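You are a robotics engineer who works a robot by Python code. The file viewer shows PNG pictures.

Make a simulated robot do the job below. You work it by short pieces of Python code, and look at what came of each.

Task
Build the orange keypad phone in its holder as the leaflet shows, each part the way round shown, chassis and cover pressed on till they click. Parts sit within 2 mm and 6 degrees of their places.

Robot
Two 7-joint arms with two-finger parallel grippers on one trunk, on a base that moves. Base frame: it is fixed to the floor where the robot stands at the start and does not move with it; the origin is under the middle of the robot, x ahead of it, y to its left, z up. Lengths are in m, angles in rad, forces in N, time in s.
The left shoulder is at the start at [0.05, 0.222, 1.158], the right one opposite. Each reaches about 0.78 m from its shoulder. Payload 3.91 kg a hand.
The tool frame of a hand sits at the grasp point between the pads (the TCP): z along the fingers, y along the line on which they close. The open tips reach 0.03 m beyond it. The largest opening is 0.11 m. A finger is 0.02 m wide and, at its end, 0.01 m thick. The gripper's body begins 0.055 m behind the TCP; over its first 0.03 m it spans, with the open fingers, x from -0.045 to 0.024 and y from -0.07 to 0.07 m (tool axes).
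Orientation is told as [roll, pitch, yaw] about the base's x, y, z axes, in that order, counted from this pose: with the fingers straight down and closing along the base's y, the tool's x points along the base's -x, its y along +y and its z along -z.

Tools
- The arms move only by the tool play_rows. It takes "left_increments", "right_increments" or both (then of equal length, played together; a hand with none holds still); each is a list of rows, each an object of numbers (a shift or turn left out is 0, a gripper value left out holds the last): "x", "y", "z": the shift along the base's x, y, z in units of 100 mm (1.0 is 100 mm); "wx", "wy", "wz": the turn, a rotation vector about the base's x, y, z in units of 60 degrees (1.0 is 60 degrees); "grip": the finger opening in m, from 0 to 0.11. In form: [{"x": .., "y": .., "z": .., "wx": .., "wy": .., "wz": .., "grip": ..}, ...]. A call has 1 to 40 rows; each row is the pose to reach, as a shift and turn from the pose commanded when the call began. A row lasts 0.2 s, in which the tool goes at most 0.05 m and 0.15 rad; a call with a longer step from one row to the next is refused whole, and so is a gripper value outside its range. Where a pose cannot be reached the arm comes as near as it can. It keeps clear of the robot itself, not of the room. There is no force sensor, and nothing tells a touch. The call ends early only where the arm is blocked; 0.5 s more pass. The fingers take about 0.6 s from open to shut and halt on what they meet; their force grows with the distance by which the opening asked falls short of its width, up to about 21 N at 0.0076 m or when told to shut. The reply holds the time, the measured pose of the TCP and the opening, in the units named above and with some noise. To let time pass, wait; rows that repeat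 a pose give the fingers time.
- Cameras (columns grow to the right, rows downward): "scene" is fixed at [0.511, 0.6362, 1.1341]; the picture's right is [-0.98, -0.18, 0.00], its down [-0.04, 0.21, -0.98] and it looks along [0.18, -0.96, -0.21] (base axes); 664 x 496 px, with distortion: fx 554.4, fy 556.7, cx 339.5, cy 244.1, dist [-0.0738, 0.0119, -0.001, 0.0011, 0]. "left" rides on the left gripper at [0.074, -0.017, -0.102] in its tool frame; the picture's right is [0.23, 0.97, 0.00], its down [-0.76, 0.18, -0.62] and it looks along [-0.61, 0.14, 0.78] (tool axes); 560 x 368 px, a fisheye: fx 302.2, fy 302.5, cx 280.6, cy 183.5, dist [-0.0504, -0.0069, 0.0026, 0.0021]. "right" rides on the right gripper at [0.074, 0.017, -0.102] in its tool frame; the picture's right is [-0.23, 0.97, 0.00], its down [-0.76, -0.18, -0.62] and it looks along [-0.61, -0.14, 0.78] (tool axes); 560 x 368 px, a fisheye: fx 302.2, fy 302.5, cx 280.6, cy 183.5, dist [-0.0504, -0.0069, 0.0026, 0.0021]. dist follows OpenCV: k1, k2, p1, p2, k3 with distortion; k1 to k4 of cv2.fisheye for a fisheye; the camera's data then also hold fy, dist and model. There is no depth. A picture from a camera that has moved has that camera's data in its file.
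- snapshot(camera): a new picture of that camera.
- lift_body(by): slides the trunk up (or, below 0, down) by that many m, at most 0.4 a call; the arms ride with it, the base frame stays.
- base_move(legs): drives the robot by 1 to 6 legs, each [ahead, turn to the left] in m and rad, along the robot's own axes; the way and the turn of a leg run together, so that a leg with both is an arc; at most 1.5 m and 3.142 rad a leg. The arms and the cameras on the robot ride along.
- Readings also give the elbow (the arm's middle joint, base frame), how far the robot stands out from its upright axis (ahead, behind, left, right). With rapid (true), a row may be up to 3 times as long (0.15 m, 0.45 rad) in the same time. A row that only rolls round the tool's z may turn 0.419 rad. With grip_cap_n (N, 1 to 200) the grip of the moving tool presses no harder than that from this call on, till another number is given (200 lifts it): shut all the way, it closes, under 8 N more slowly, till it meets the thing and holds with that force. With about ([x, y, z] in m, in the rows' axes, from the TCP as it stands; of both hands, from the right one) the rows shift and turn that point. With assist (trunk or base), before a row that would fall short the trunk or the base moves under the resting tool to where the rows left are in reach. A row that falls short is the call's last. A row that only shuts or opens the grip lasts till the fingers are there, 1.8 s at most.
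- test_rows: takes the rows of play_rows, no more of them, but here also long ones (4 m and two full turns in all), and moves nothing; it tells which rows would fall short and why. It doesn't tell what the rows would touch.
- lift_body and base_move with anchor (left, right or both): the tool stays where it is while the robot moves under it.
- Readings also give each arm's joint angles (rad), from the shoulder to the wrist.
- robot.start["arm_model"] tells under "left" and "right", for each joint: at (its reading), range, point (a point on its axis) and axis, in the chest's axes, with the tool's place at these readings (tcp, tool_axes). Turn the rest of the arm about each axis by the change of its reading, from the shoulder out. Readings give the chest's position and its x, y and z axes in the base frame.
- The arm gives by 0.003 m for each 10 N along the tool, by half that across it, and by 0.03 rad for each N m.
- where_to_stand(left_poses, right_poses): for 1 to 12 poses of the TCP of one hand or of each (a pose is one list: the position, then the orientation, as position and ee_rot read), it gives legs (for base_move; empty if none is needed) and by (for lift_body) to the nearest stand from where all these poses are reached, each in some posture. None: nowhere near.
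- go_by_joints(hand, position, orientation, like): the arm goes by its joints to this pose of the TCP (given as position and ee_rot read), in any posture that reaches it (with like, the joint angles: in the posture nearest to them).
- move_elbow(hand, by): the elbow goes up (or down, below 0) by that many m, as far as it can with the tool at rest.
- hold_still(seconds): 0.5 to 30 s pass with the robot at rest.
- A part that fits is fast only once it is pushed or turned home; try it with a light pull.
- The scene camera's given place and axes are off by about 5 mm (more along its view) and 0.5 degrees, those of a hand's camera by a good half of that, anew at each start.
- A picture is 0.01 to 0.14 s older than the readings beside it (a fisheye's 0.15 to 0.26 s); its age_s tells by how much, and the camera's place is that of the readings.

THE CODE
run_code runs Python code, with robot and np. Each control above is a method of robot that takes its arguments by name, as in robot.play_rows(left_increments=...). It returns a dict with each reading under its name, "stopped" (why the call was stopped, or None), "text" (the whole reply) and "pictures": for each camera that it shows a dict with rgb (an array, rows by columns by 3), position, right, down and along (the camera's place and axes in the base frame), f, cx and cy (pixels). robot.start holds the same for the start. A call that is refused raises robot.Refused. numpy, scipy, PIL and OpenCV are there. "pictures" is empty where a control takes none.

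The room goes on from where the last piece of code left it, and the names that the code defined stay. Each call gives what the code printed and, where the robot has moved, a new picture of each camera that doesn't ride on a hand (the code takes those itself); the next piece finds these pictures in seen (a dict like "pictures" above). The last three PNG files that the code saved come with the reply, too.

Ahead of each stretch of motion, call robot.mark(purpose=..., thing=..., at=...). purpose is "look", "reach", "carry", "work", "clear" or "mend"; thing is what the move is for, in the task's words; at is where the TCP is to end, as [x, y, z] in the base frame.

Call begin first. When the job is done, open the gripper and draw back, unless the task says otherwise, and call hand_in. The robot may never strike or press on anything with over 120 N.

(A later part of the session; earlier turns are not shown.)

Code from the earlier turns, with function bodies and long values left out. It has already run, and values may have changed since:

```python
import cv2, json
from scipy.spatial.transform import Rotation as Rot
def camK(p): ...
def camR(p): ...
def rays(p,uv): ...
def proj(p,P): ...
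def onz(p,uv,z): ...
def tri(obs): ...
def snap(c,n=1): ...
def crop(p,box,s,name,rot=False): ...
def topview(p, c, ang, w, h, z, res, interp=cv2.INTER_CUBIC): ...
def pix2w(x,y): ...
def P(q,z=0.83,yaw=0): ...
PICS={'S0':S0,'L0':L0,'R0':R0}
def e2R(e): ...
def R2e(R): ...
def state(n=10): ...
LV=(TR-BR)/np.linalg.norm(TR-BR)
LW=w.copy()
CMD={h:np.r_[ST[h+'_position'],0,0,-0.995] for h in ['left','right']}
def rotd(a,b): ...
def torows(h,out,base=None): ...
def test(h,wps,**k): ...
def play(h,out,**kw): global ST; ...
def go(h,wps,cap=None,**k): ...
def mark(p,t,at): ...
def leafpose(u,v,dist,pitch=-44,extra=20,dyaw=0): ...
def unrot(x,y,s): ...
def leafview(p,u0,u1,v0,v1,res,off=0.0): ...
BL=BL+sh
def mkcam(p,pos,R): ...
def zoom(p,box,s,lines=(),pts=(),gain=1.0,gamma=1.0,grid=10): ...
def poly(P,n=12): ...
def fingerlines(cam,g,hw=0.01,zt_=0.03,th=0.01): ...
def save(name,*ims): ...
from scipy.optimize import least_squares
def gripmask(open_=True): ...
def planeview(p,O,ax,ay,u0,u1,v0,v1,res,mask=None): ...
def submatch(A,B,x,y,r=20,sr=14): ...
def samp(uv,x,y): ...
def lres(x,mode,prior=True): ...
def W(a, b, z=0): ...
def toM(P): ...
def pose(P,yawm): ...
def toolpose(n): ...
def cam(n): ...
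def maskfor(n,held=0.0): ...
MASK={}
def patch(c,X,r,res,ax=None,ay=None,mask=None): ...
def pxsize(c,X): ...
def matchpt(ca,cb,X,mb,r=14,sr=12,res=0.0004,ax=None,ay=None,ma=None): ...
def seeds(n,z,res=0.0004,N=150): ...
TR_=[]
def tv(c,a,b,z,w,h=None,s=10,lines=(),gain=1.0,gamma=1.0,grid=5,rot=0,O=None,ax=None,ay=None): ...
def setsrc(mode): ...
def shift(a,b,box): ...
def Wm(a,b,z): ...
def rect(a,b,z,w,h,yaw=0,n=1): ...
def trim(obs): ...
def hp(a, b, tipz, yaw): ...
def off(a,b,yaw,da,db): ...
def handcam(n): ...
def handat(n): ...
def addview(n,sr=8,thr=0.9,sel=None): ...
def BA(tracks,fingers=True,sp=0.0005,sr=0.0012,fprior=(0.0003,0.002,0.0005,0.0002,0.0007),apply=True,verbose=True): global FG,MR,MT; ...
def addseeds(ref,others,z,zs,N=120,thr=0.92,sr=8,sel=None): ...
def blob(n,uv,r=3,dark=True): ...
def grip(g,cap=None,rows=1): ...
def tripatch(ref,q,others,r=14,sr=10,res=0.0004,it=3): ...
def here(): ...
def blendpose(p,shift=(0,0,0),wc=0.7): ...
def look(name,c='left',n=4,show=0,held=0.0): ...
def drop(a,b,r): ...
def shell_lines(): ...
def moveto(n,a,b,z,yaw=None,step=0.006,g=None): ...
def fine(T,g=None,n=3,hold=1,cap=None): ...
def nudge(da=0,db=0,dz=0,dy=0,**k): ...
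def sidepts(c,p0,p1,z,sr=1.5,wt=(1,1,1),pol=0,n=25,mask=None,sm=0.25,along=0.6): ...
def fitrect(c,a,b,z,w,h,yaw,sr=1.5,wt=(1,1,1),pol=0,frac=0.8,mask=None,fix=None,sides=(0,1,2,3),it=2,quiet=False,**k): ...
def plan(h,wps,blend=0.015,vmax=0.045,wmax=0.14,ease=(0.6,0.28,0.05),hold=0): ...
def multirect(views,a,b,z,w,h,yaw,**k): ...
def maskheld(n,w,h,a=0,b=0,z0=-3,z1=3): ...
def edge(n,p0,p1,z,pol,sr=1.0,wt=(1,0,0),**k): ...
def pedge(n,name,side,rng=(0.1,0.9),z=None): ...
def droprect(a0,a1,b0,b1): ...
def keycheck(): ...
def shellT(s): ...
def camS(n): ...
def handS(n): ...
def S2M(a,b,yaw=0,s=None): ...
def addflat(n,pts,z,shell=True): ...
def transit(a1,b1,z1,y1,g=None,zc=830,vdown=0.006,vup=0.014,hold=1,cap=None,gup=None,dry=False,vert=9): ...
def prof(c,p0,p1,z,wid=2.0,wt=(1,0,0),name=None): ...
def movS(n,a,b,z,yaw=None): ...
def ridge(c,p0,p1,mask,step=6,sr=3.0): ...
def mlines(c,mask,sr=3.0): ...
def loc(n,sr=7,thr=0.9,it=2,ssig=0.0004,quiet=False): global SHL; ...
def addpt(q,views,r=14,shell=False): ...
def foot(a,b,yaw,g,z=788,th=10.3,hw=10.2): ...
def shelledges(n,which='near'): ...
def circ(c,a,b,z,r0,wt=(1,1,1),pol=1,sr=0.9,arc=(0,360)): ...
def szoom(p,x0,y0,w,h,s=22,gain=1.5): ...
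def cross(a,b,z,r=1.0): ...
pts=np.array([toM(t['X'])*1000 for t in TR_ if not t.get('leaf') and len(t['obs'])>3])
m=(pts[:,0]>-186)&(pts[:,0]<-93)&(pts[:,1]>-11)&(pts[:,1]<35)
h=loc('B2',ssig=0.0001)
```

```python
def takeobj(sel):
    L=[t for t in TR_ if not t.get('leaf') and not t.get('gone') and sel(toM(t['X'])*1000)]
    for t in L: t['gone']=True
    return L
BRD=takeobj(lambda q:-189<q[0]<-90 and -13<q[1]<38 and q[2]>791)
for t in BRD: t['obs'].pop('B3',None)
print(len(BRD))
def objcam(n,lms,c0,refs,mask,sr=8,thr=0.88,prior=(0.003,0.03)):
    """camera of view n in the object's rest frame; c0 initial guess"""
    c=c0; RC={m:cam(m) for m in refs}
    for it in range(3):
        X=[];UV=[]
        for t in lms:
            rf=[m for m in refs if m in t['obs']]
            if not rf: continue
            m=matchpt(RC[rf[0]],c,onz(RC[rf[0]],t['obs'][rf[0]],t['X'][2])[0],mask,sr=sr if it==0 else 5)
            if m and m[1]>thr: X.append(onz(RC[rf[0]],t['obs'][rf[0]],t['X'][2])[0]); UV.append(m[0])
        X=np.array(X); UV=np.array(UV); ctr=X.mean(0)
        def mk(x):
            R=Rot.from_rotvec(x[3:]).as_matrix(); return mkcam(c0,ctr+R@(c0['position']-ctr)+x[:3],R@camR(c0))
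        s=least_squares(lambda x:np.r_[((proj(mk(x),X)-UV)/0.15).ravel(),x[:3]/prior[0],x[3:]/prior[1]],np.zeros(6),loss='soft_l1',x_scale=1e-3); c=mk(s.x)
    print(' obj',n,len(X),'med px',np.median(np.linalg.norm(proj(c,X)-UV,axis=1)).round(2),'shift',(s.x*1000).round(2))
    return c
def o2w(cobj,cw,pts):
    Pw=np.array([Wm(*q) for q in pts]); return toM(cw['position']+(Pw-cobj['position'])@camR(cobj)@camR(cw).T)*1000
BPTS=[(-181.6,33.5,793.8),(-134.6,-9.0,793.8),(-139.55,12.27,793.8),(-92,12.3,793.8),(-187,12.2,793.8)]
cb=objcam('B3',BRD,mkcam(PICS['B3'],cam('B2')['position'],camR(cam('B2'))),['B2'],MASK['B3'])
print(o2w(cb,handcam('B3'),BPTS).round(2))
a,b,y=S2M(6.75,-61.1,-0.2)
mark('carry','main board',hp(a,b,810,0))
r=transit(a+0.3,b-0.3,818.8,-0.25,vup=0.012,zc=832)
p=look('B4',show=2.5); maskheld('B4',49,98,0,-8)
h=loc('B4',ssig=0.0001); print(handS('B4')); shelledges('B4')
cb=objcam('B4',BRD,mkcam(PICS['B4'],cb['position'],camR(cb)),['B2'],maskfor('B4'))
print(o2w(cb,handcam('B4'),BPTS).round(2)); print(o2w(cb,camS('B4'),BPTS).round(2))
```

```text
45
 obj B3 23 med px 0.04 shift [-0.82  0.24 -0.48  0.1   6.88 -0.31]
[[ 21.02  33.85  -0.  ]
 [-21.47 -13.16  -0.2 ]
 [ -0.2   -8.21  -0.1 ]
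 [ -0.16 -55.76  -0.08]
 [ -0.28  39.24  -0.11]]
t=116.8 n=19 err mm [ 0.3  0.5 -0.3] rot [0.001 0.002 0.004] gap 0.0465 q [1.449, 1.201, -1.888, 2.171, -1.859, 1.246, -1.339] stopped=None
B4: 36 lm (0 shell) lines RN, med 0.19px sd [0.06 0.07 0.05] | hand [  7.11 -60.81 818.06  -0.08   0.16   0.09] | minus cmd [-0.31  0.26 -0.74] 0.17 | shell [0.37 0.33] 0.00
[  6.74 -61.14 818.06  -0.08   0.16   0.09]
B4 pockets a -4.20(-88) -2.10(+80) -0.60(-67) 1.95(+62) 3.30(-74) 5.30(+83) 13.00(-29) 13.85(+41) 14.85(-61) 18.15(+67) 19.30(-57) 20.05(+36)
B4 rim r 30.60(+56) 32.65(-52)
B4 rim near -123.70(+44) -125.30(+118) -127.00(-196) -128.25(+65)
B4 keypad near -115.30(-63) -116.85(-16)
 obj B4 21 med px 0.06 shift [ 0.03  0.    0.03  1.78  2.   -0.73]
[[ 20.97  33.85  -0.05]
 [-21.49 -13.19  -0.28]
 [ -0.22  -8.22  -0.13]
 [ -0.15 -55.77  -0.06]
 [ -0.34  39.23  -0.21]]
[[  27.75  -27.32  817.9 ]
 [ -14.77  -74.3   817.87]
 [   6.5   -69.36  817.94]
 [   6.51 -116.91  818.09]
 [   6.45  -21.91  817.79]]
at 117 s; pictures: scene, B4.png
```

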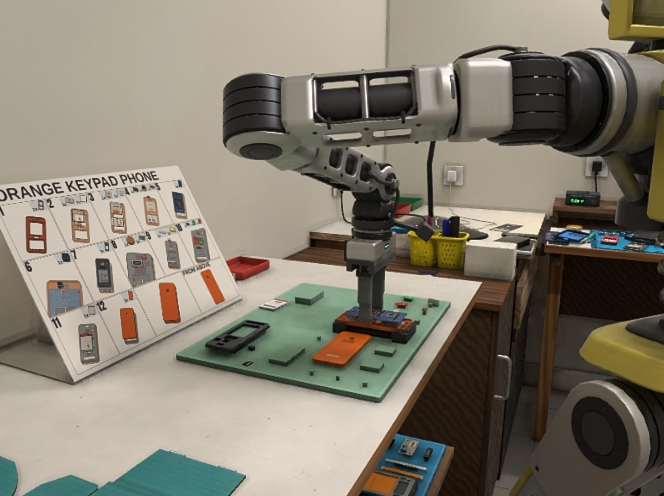

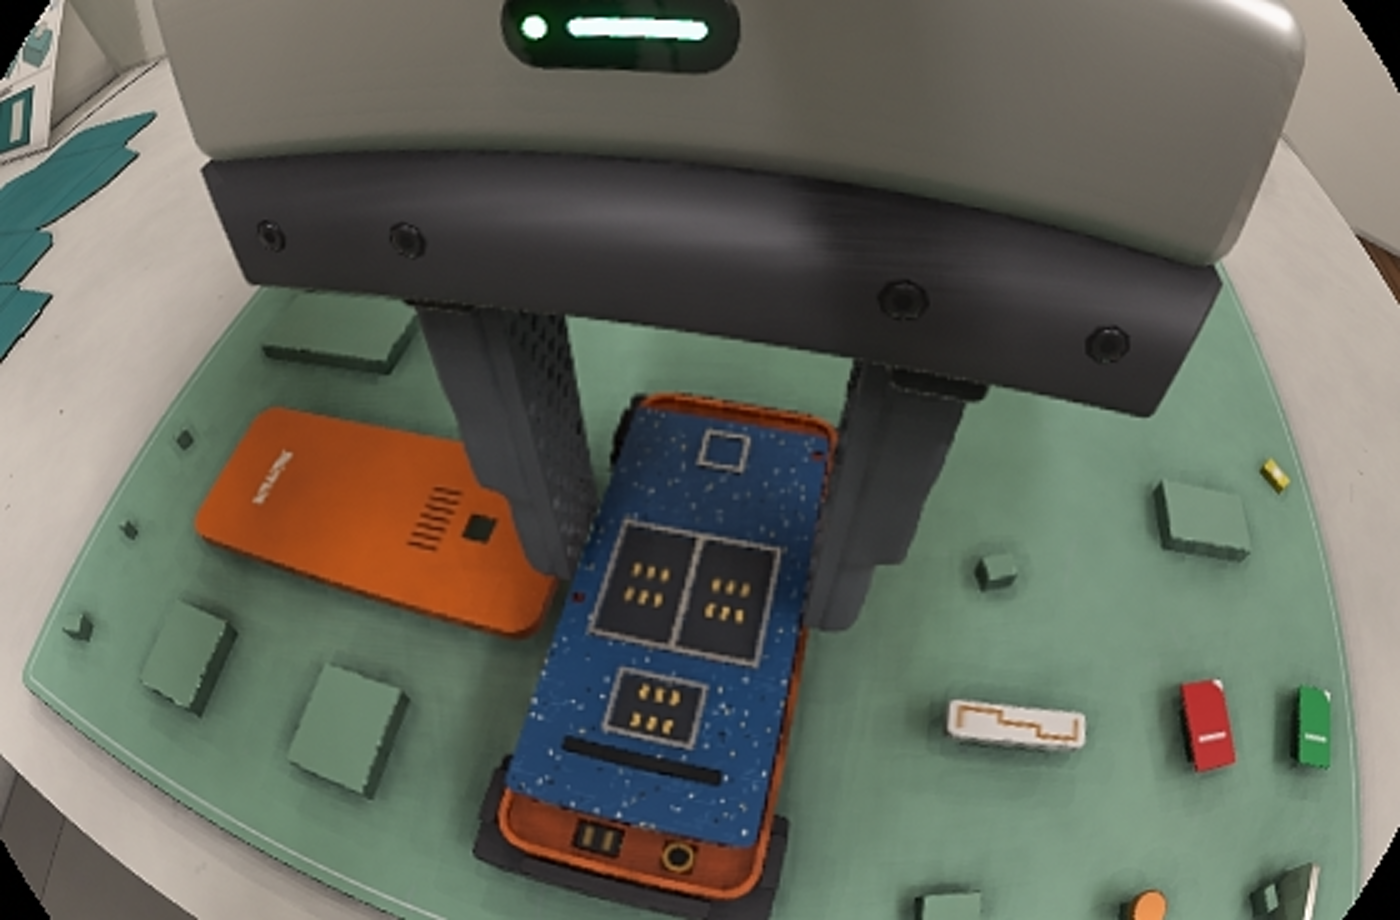

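```python
def bcheck(n):
    global cb
    p=look(n); maskheld(n,49,98,0,-8); h=loc(n,ssig=0.00005); shelledges(n)
    cb=objcam(n,BRD,mkcam(PICS[n],cb['position'],camR(cb)),['B2'],maskfor(n))
    w=o2w(cb,camS(n),BPTS); print(w.round(2)); return w
r=fine(movS('B4',6.75,-61.0,810.15),n=5,hold=2)
w=bcheck('B5')
L=cross(27.7,-27.2,809,0.9)+cross(-14.9,-73.9,809,0.9)
save('a.png',tv(camS('B5'),27,-27,809.8,16,s=30,gain=1.8,lines=L),tv(camS('B5'),-15,-74,809.8,16,s=30,gain=1.8,lines=L))
```

```text
t=118.3 n=7 err mm [ 0.9 -0.5 -0.4] rot [ 0.001 -0.     0.005] gap 0.0465 q [1.429, 1.192, -1.895, 2.161, -1.88, 1.229, -1.333] stopped=None
B5: 34 lm (0 shell) lines RN, med 0.14px sd [0.05 0.06 0.05] | hand [  7.03 -61.05 809.9   -0.06   0.13   0.07] | minus cmd [-0.4  -0.12 -0.99] 0.19 | shell [0.37 0.33] 0.00
B5 pockets a -4.05(-98) -1.95(+79) -0.65(-86) 1.95(+80) 3.45(-75) 5.35(+90) 13.20(-69) 14.00(+96) 15.00(-76) 18.30(+66) 19.35(-67) 20.05(+48)
B5 rim r 30.20(+53) 32.70(-55)
B5 rim near -123.70(+58) -125.30(+114) -127.00(-218) -128.30(+66)
B5 keypad near -112.30(-9) -113.25(+11) -116.80(-48)
 obj B5 21 med px 0.06 shift [-0.   -0.    0.01  0.1   0.06  0.09]
[[  27.67  -27.55  809.76]
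 [ -14.84  -74.54  809.68]
 [   6.43  -69.59  809.77]
 [   6.46 -117.14  809.91]
 [   6.37  -22.14  809.64]]
at 118 s; pictures: scene, a.png
```

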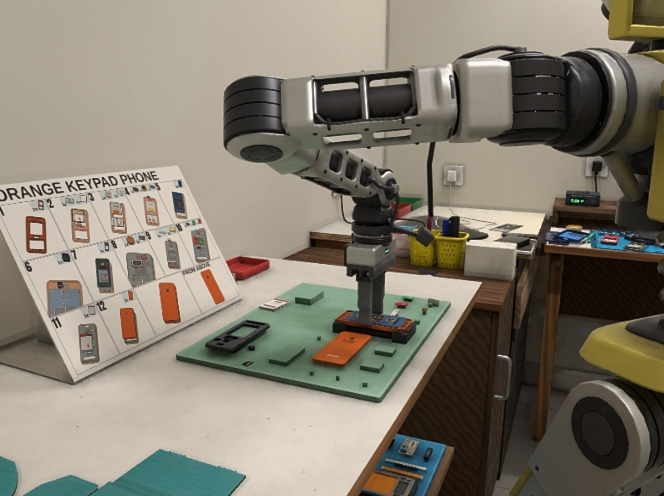

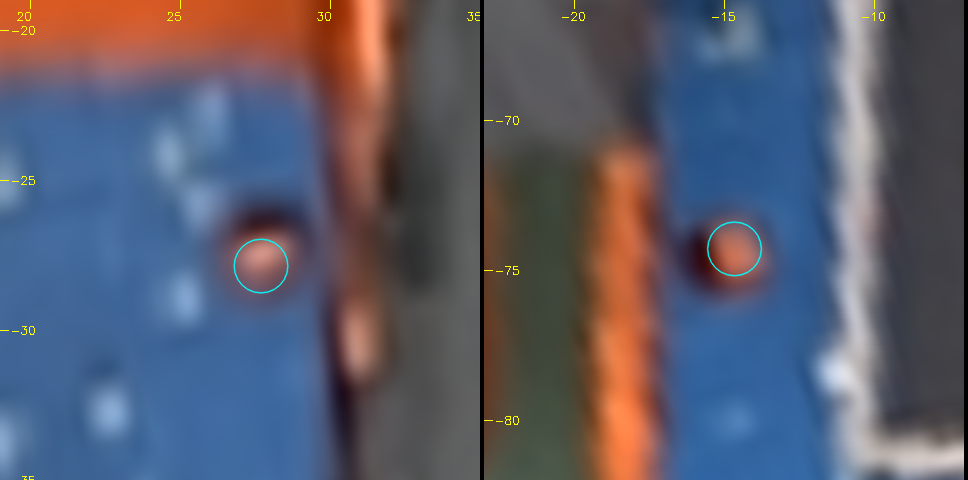

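```python
r=nudge(0,0.4,0.2,n=1,hold=1)
mark('clear','main board',CMD['left'])
r=grip(0.051,rows=2)
w=bcheck('B6')
L=cross(27.7,-27.2,807.3,0.9)+cross(-14.9,-73.9,807.3,0.9)
save('a.png',tv(camS('B6'),6.4,-66,807.3,64,128,s=8,gain=1.5,lines=L),np.vstack([tv(camS('B6'),27,-27,807.3,16,s=30,gain=1.8,lines=L),tv(camS('B6'),-15,-74,807.3,16,s=30,gain=1.8,lines=L)]))
```

```text
t=118.8 n=2 err mm [ 0.5 -0.3 -0.5] rot [ 0.001 -0.     0.005] gap 0.0465 q [1.429, 1.192, -1.895, 2.161, -1.88, 1.229, -1.333] stopped=None
t=120.0 n=2 err mm [ 0.6 -0.3 -0.5] rot [ 0.001 -0.     0.005] gap 0.0505 q [1.429, 1.192, -1.895, 2.161, -1.878, 1.229, -1.333] stopped=None
B6: 34 lm (0 shell) lines RN, med 0.15px sd [0.05 0.06 0.05] | hand [  6.96 -61.05 809.91  -0.04   0.15   0.06] | minus cmd [-0.47 -0.52 -1.18] 0.21 | shell [0.37 0.33] 0.00
B6 pockets a -4.00(-131) -1.90(+95) -0.60(-103) 2.00(+94) 3.50(-92) 5.45(+100) 13.20(-66) 14.00(+76) 15.00(-88) 18.25(+78) 19.30(-50) 20.05(+48)
B6 rim r 29.80(+53) 32.70(-65)
B6 rim near -123.70(+62) -125.30(+100) -127.00(-217) -128.30(+66)
B6 keypad near -112.90(+11) -116.10(-35) -117.20(-27)
 obj B6 23 med px 0.06 shift [-0.12 -0.93  3.06 -8.63 -5.68 -3.36]
[[  27.34  -26.52  806.85]
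 [ -14.99  -73.67  806.76]
 [   6.26  -68.65  806.72]
 [   6.46 -116.2   806.51]
 [   6.02  -21.2   806.94]]
at 120 s; pictures: scene, a.png
```

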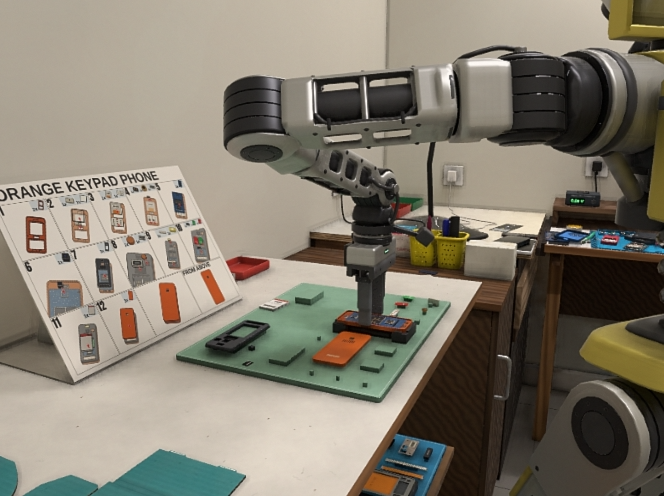

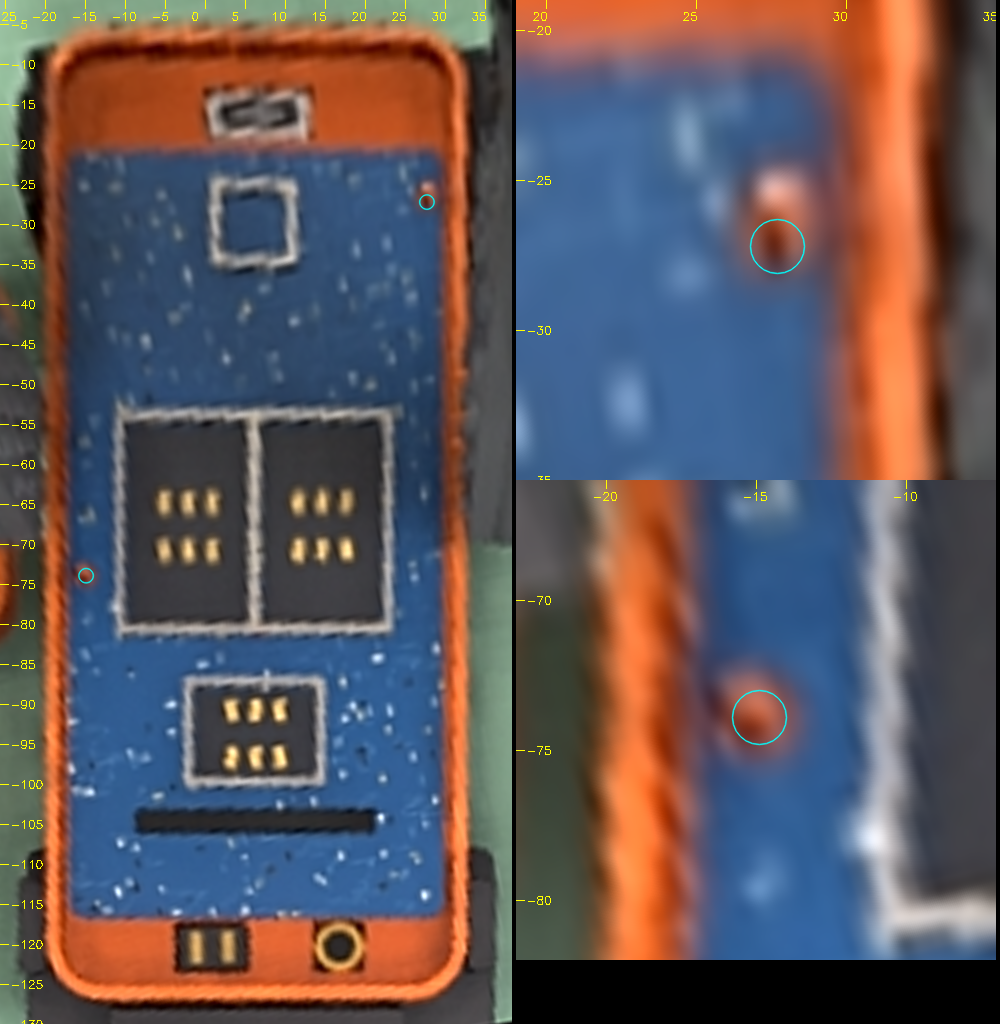

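```python
for t in TR_:
    if t.get('shell'): t['gone']=True
cS=camS('B6'); RB2=cam('B2'); k=0
for t in BRD:
    if 'B2' not in t['obs']: continue
    X0_=onz(RB2,t['obs']['B2'],t['X'][2])[0]; q=o2w(cb,cS,[toM(X0_)*1000])[0]
    if abs(q[0]-6.3)<19 and -112<q[1]<-24: addflat('B6',[q[:2]],q[2]); k+=1
print(k,o2w(cb,cS,[(-178.3,12.35,795.3)]))
addflat('B6',[(16.65,-120.3),(0.7,-120.3)],806.0)
droprect(-190,-88,-14,40)
x=fitrect(cam('B2'),-178.3,12.3,795.3,10.9,10.9,0,sr=1.0,wt=(1,0,0),pol=-1,frac=0.6,along=0.3)
x=fitrect(cam('B2'),-178.3,12.3,795.3,8.6,8.6,0,sr=0.8,wt=(1,0,0),pol=1,frac=0.6,along=0.3)
x=fitrect(cS,6.1,-29.9,808.3,10.9,10.9,0,sr=1.0,wt=(1,0,0),pol=-1,frac=0.6,along=0.3)
save('a.png',*[tv(cam(n),-141,80,792,36,s=12,grid=5,gain=2.0,gamma=0.8) for n in['B2','N1','N2']])
save('b.png',tv(cam('B1'),-125,118,801,135,70,s=10,grid=10,gain=2.2,gamma=0.8))
save('c.png',tv(cam('N1'),-125,118,801,135,70,s=10,grid=10,gain=2.2,gamma=0.8))
```

```text
24 [[  6.20784325 -29.90349834 808.39688347]]
rect [-177.73   12.28   10.86   10.74   -2.69] z 795.3 n [25 25 25 25] mad 0.1
rect [-177.66   12.32    8.18    8.27    3.12] z 795.3 n [25 25 25 25] mad 0.09
rect [  6.18 -30.48  10.73  11.02   1.57] z 808.3 n [25 25 25 25] mad 0.11
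at 120 s; pictures: a.png, b.png, c.png
```

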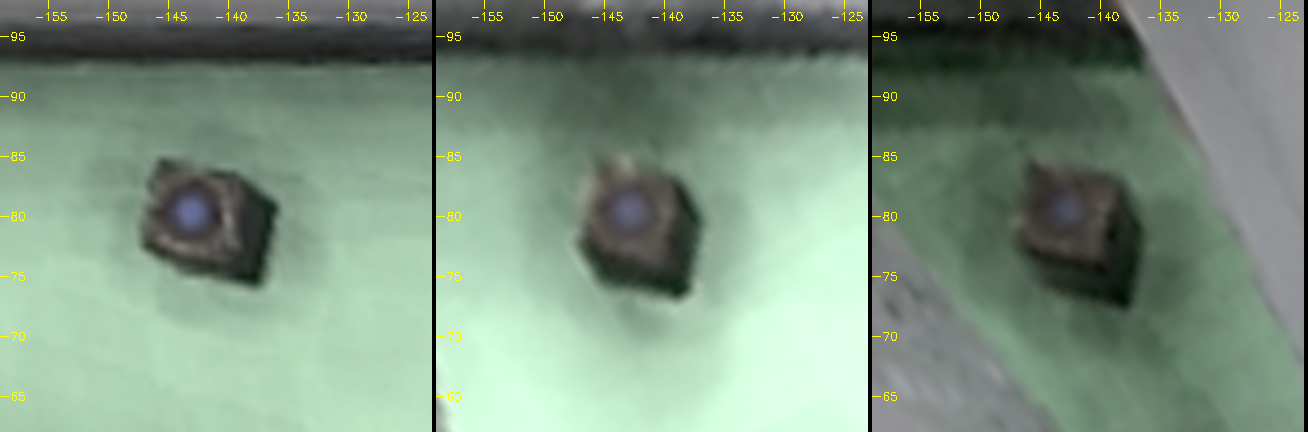

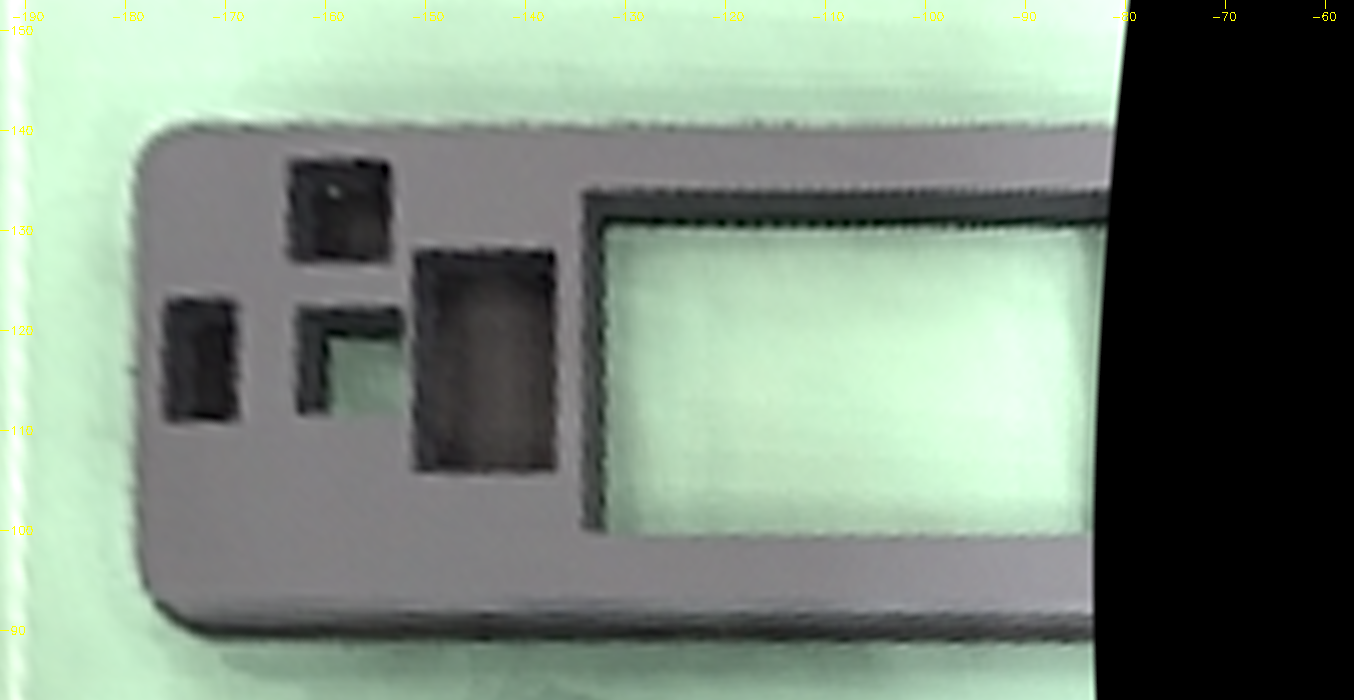

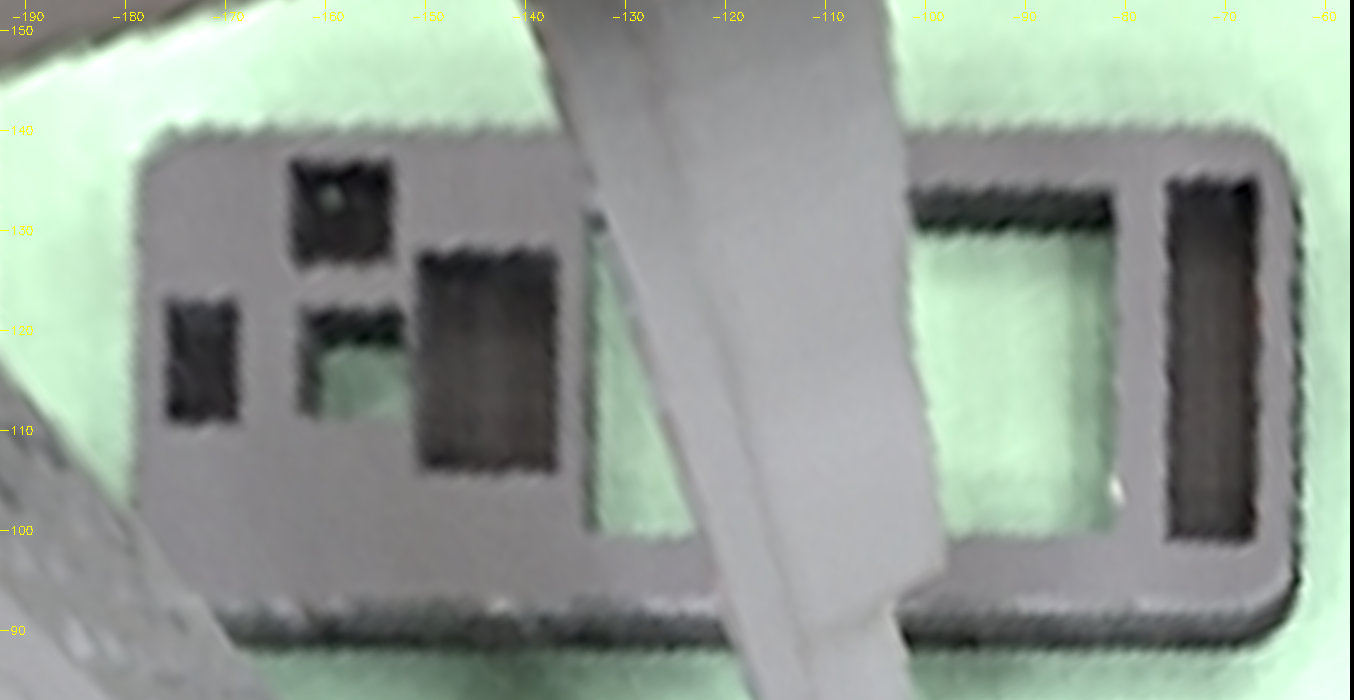

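```python
print(here())
print(list(PICS.keys()))
```

```text
(np.float64(7.430000000000047), np.float64(-60.530000000000165), np.float64(811.0899999999999), np.float64(-0.25000000000000033))
['S0', 'L0', 'R0', 'M1', 'LC', 'LB', 'LA', 'LD', 'L1', 'N1', 'N2', 'N3', 'N4', 'N5', 'N6', 'N7', 'N8', 'N9', 'N10', 'W1', 'W2', 'W3', 'W4', 'W5', 'W6', 'W7', 'D1', 'D2', 'D3', 'D4', 'D5', 'K1', 'K2', 'K3', 'K4', 'K5', 'K6', 'K7', 'E1', 'E2', 'E3', 'E3b', 'E4', 'E5', 'E6', 'E7', 'E8', 'E9', 'E10', 'E11', 'E12', 'J1', 'J2', 'J3', 'J4', 'J5', 'J6', 'C1', 'C2', 'C3', 'S2', 'C4', 'C5', 'C6', 'B1', 'B2', 'B3', 'B4', 'B5', 'B6']
at 120 s; pictures: none, as the robot has not moved
```

```python
ims=[tv(cam(n),-143,84,792,50,50,s=12,gamma=0.6,lines=[(rect(-143,80.3,792,7.5,7.5,-14),(255,0,0))]) for n in ['B1','B2','N1','N2']]
save('a.png',np.vstack([np.hstack(ims[:2]),np.hstack(ims[2:])]))
for n in ['B1','B2','N1','N2']: print(n,handat(n))
```

```text
B1 [-147.43   13.28  802.59   90.06   -0.06   -0.1 ]
B2 [-147.7    13.33  794.38   90.     -0.11   -0.09]
N1 [-126.44   57.32  832.73   16.94    0.27   -0.15]
N2 [-127.88   55.1   787.68   20.13    0.08    0.14]
at 120 s; pictures: a.png
```

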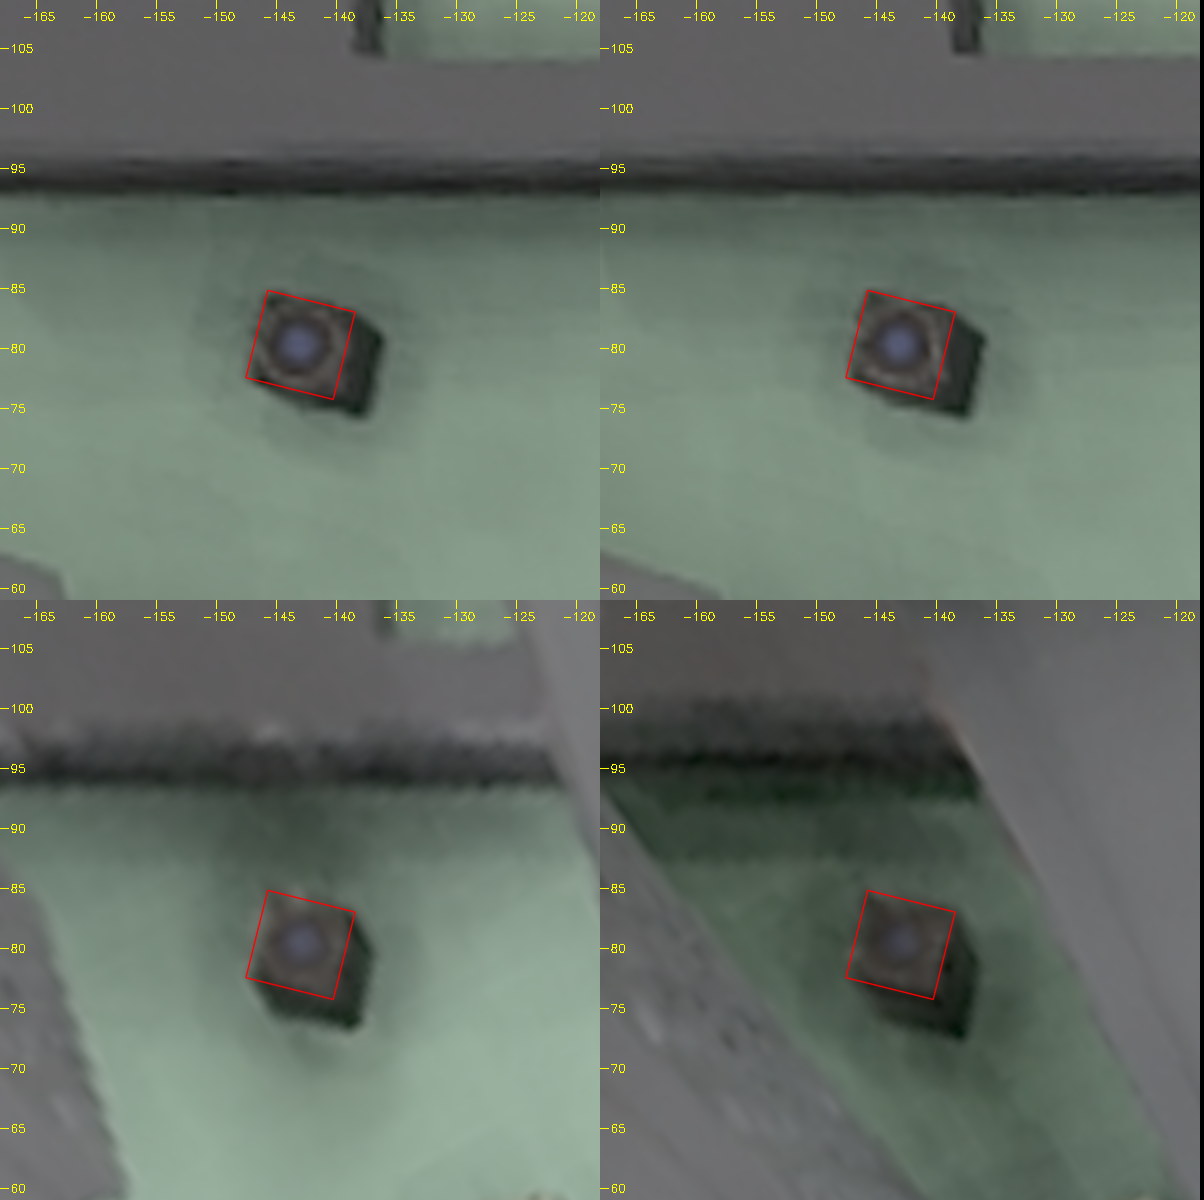

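```python
import os
print([f for f in os.listdir('.') if f.endswith('.png')])
print(BL,LW,LV)
for n in ['LA','LB','LC','LD']: print(n,PICS[n]['rgb'].shape)
save('a.png',np.vstack([np.hstack([PICS[n]['rgb'] for n in ['LA','LB']]),np.hstack([PICS[n]['rgb'] for n in ['LC','LD']])]))
a0,b0=off(-143,80.3,-14,0,-5)
im=tv(cam('B2'),-143,75,792,70,60,s=12,gamma=0.6,lines=foot(a0,b0,-14,13,z=792)+[(np.array([[-180,90.6,792],[-100,90.6,792]]),(255,0,0))])
save('b.png',im)
```

```text
['W1.png', 'J1.png', 'K3.png', 'a.png', 'B4.png', 'c.png', 'scene.png', 'B1.png', 'E1.png', 'N5.png', 'M1.png', 'N1.png', 'E6.png', 'N6.png', 'K1.png', 'left.png', 'LC.png', 'C1.png', 'D1.png', 'N2.png', 'J4.png', 'W5.png', 'b.png', 'right.png']
[0.9946305  0.02476374 0.786     ] [-0.22017362 -0.9754607   0.        ] [ 0.45813385 -0.10340651  0.88284793]
LA (368, 560, 3)
LB (368, 560, 3)
LC (368, 560, 3)
LD (368, 560, 3)
at 120 s; pictures: a.png, b.png
```

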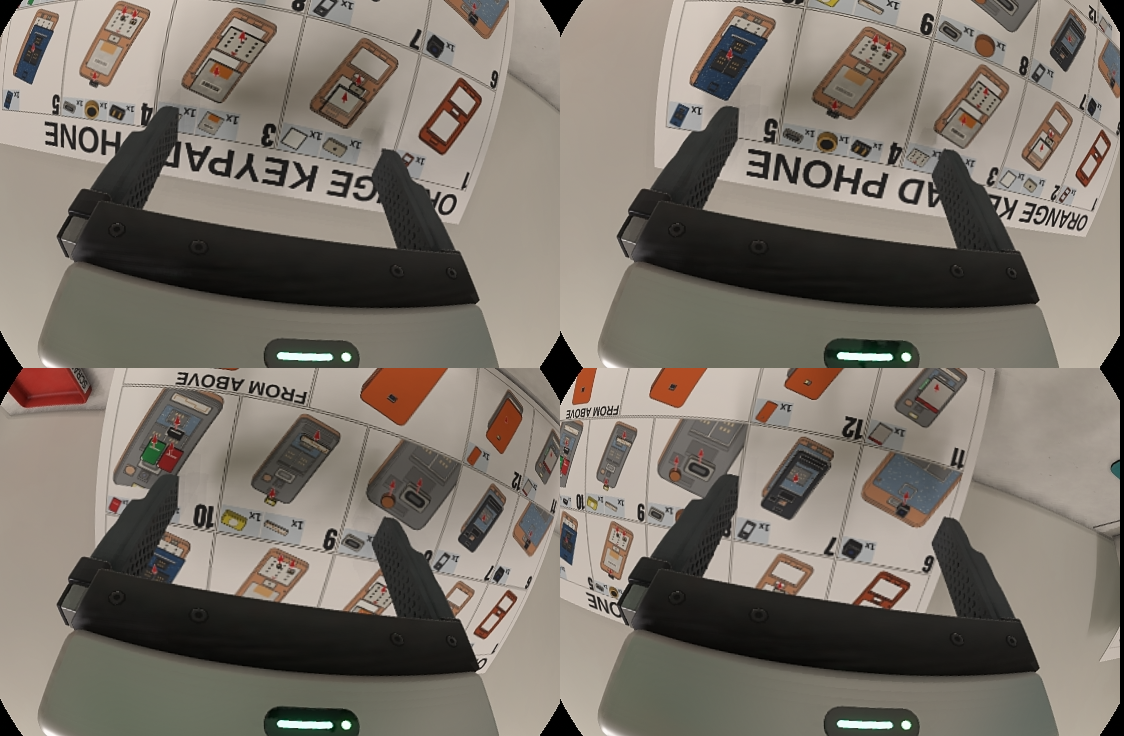

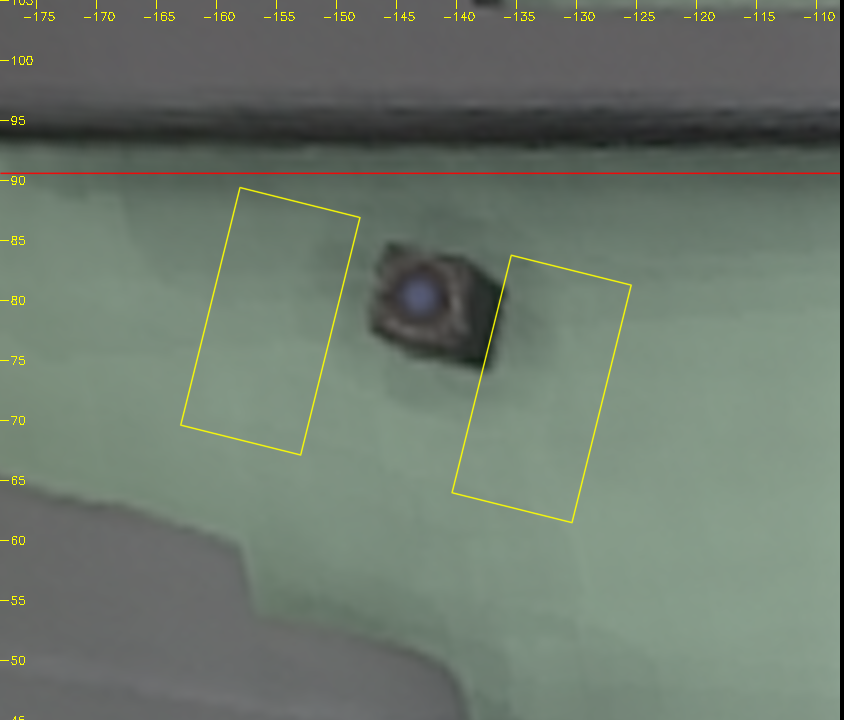

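```python
im=leafview(PICS['LD'],-0.22,0.22,0.0,0.32,0.0004)
im2=leafview(PICS['LC'],-0.22,0.22,0.0,0.32,0.0004)
save('a.png',im); save('b.png',im2)
```

```text
at 120 s; pictures: a.png, b.png
```

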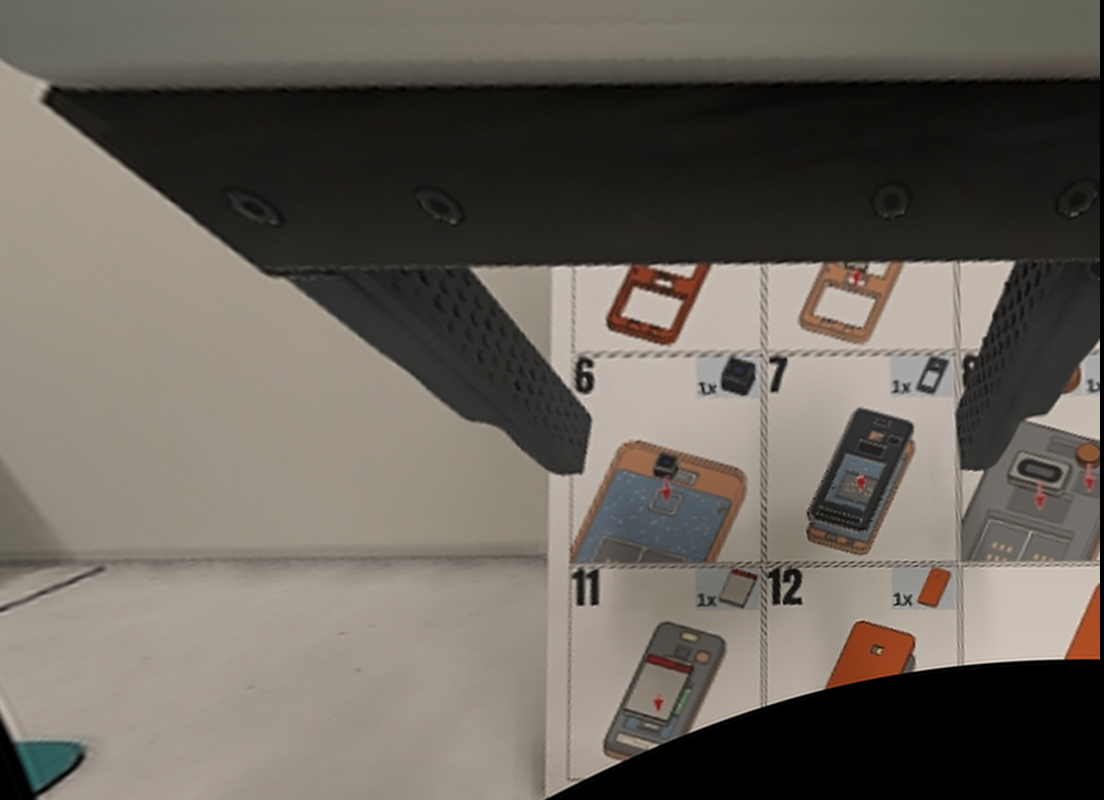

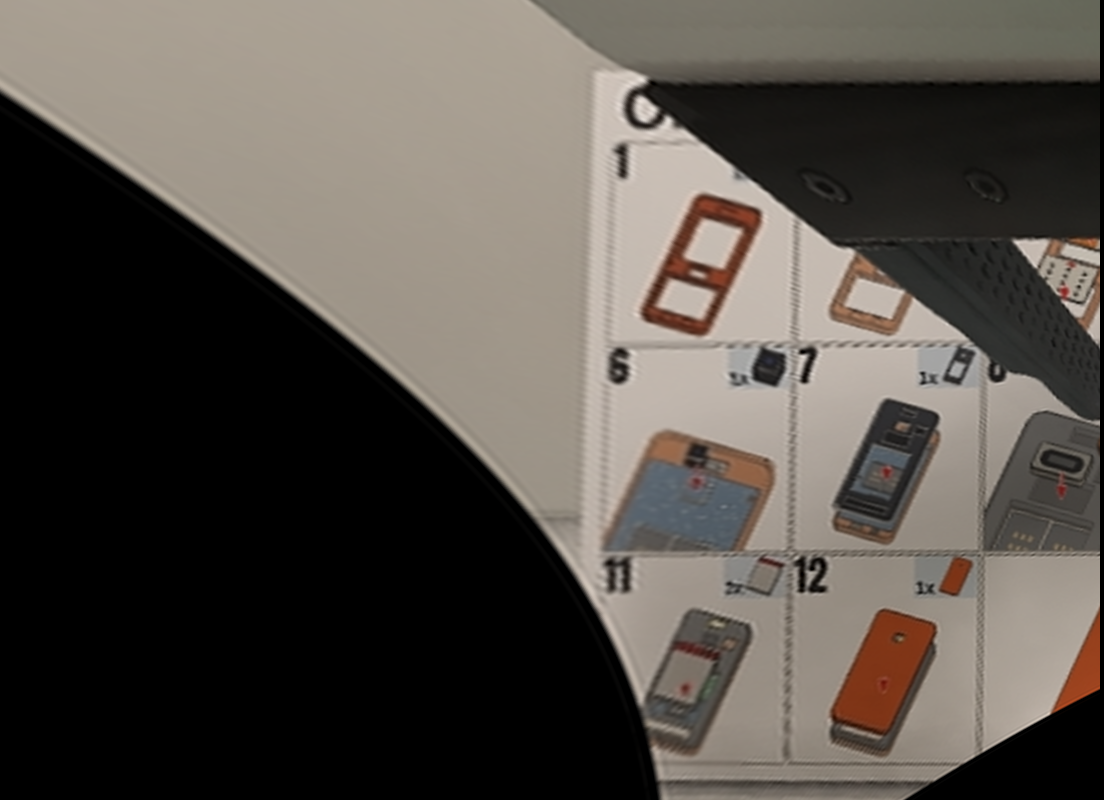

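```python
a0,b0=off(-143,80.3,-14,0.3,-5.7)
print(a0,b0, transit(a0+0.3,b0-0.3,804,-14,g=0.012,dry=True))
mark('reach','camera module',hp(a0,b0,790.3,-14))
r=transit(a0+0.3,b0-0.3,804,-14,g=0.012)
look('F1',show=2.5); droprect(-200,-80,-20,45); h=loc('F1')
save('a.png',tv(cam('F1'),-143,80,792,50,50,s=16,gamma=0.6,lines=[(rect(-143,80.3,792,7.5,7.5,-14),(255,0,0))]))
```

```text
11 rows: every row is in reach
-144.0878660870353 74.69673779154691 {'stopped': None, 'text': 'every row is in reach', 'every row is in reach': '', 'pictures': {}}
t=122.8 n=12 err mm [ 1.3  0.2 -0.1] rot [-0.003  0.    -0.   ] gap 0.0148 q [1.388, 1.585, -1.845, 1.81, -1.681, 1.124, -2.36] stopped=None
F1: 7 lm (0 shell) lines L, med 0.09px sd [0.16 0.1  0.13] | hand [-144.22   74.57  803.41  -14.09   -0.12   -0.04] | minus cmd [-0.43  0.17 -0.59] -0.09 | shell [0.37 0.33] 0.00
at 123 s; pictures: scene, F1.png, a.png
```

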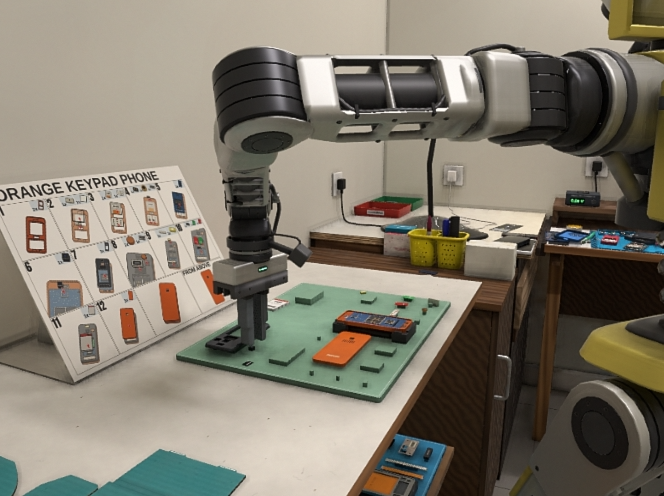

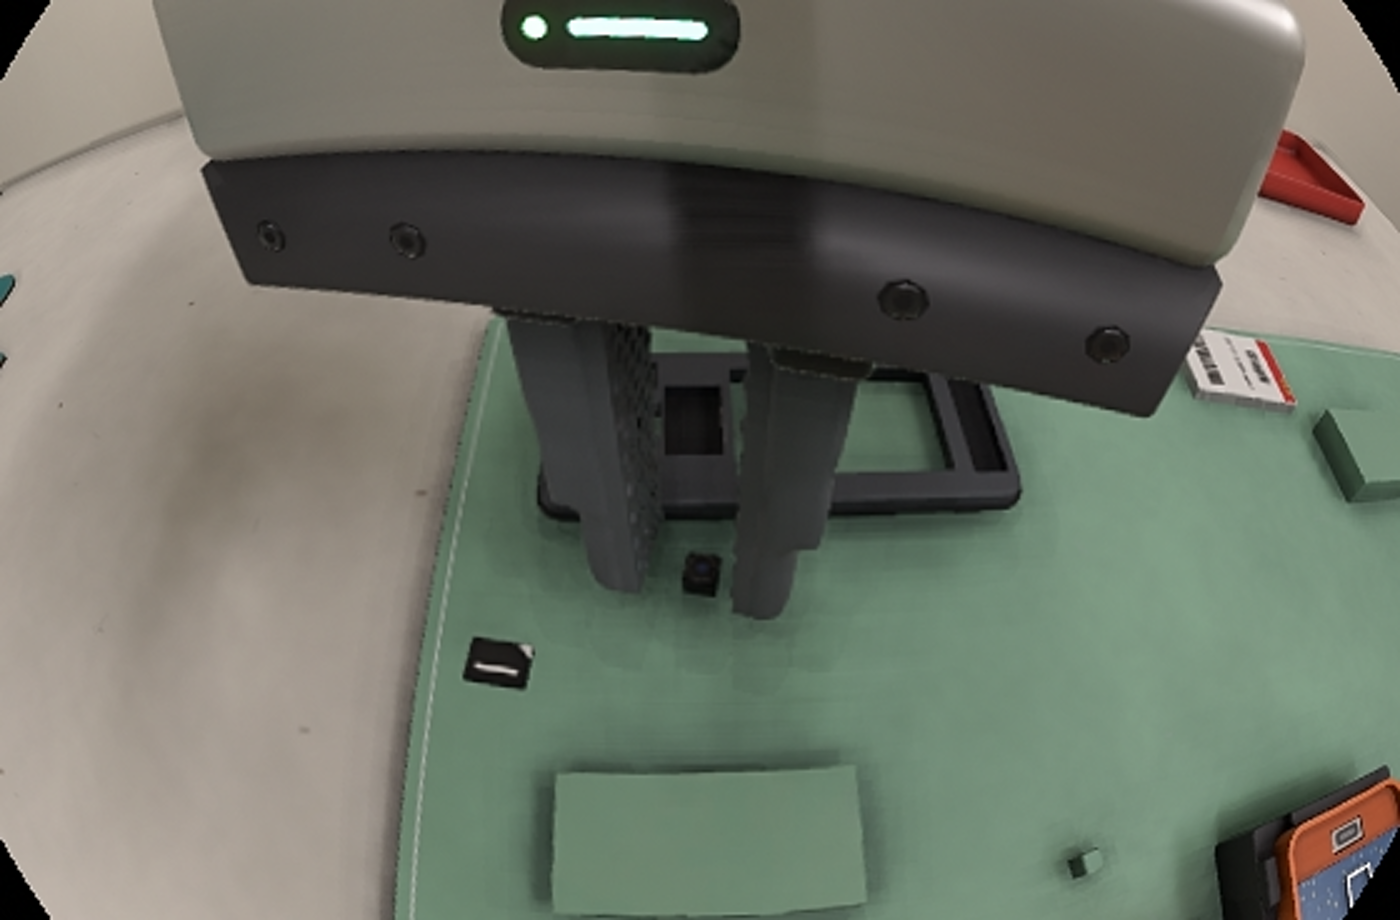

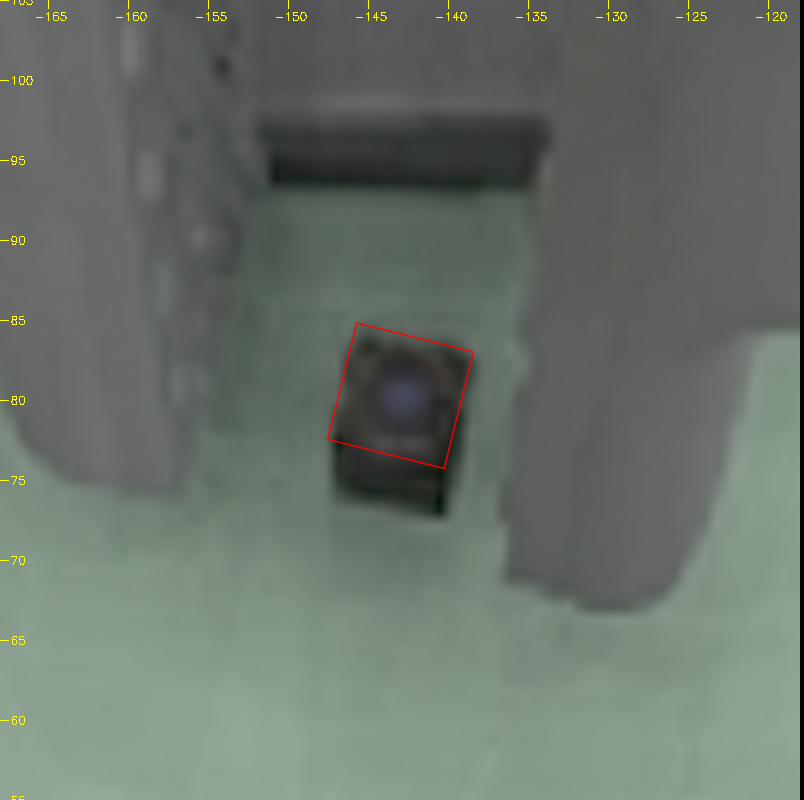

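```python
def box(a,b,z0,z1,w,h,yaw,col=(255,0,0)):
    r0=rect(a,b,z0,w,h,yaw); r1=rect(a,b,z1,w,h,yaw)
    return [(r0,col),(r1,col)]+[(np.array([r0[i],r1[i]]),col) for i in range(4)]
def silfit(views,a,b,z0,z1,w,h,yaw,wt=(0,1,0),R=9,fixh=False,square=False,dark=True):
    """fit a box silhouette against the background"""
    data=[]
    for n in views:
        c=cam(n); s=10
        pts=[]
        hull=cv2.convexHull(proj(c,np.array([Wm(*p) for p in np.r_[rect(a,b,z0,w,h,yaw)[:4],rect(a,b,z1,w,h,yaw)[:4]]])).astype(np.float32))[:,0]
        g=(c['f32']*np.array(wt,np.float32)).sum(2)
        from scipy.ndimage import map_coordinates
        cen=hull.mean(0)
        for i in range(len(hull)):
            p,q=hull[i],hull[(i+1)%len(hull)]; L=np.linalg.norm(q-p)
            if L<3: continue
            t=(q-p)/L; nn=np.array([t[1],-t[0]]); nn*=np.sign(nn@(p-cen))
            for u in np.arange(1.2,L-1.2,0.7):
                ss=np.arange(-3,3.01,0.1); P=p+t*u+ss[:,None]*nn
                v=map_coordinates(g,[P[:,1],P[:,0]],order=3); d=np.gradient(v)*(1 if dark else -1); k=np.argmax(d)
                if 0<k<len(ss)-1 and d[k]>0.8: pts.append(P[k])
        data.append((c,np.array(pts)))
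    def res(x):
        o=[]
        ww,hh=(x[3],x[3]) if square else (x[3],x[4])
        for c,pts in data:
            hull=cv2.convexHull(proj(c,np.array([Wm(*p) for p in np.r_[rect(x[0],x[1],z0,ww,hh,x[5])[:4],rect(x[0],x[1],x[2],ww,hh,x[5])[:4]]])).astype(np.float32),returnPoints=False)[:,0]
            Q=proj(c,np.array([Wm(*p) for p in np.r_[rect(x[0],x[1],z0,ww,hh,x[5])[:4],rect(x[0],x[1],x[2],ww,hh,x[5])[:4]]]))[hull]
            cen=Q.mean(0); T=np.roll(Q,-1,0)-Q; T/=np.linalg.norm(T,axis=1,keepdims=True); N=np.c_[T[:,1],-T[:,0]]; N*=np.sign(((Q-cen)*N).sum(1))[:,None]
            o.append((((pts[:,None]-Q)*N).sum(2)).max(1))
        return np.r_[np.concatenate(o),(x[4]-h)*0.01,(x[2]-z1)*(30 if fixh else 0.01)]
    s=least_squares(res,[a,b,z1,w,h,yaw],loss='soft_l1',f_scale=0.3); print('box',s.x.round(2),'mad',np.median(np.abs(s.fun)).round(2),[len(p) for _,p in data]); return s.x
x=silfit(['F1','B1','B2','N1','N2'],-143,80.2,786.3,791.2,7.5,7.5,-12,square=True)
x=silfit(['F1','B1','B2','N1','N2'],x[0],x[1],786.3,x[2],x[3],x[3],x[5])
ims=[tv(cam(n),-143,80,790,24,24,s=24,gamma=0.55,lines=box(x[0],x[1],786.3,x[2],x[3],x[4],x[5])) for n in ['F1','B2']]
ims2=[tv(cam(n),-143,80,790,24,24,s=24,gamma=0.55) for n in ['F1','B2']]
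save('a.png',np.vstack([np.hstack(ims),np.hstack(ims2)]))
```

```text
box [-142.86   80.17  792.1     7.59    7.5   -10.85] mad 0.28 [65, 64, 69, 49, 60]
box [-142.84   80.16  792.14    7.58    7.55  -11.35] mad 0.29 [67, 68, 71, 53, 62]
at 123 s; pictures: a.png
```

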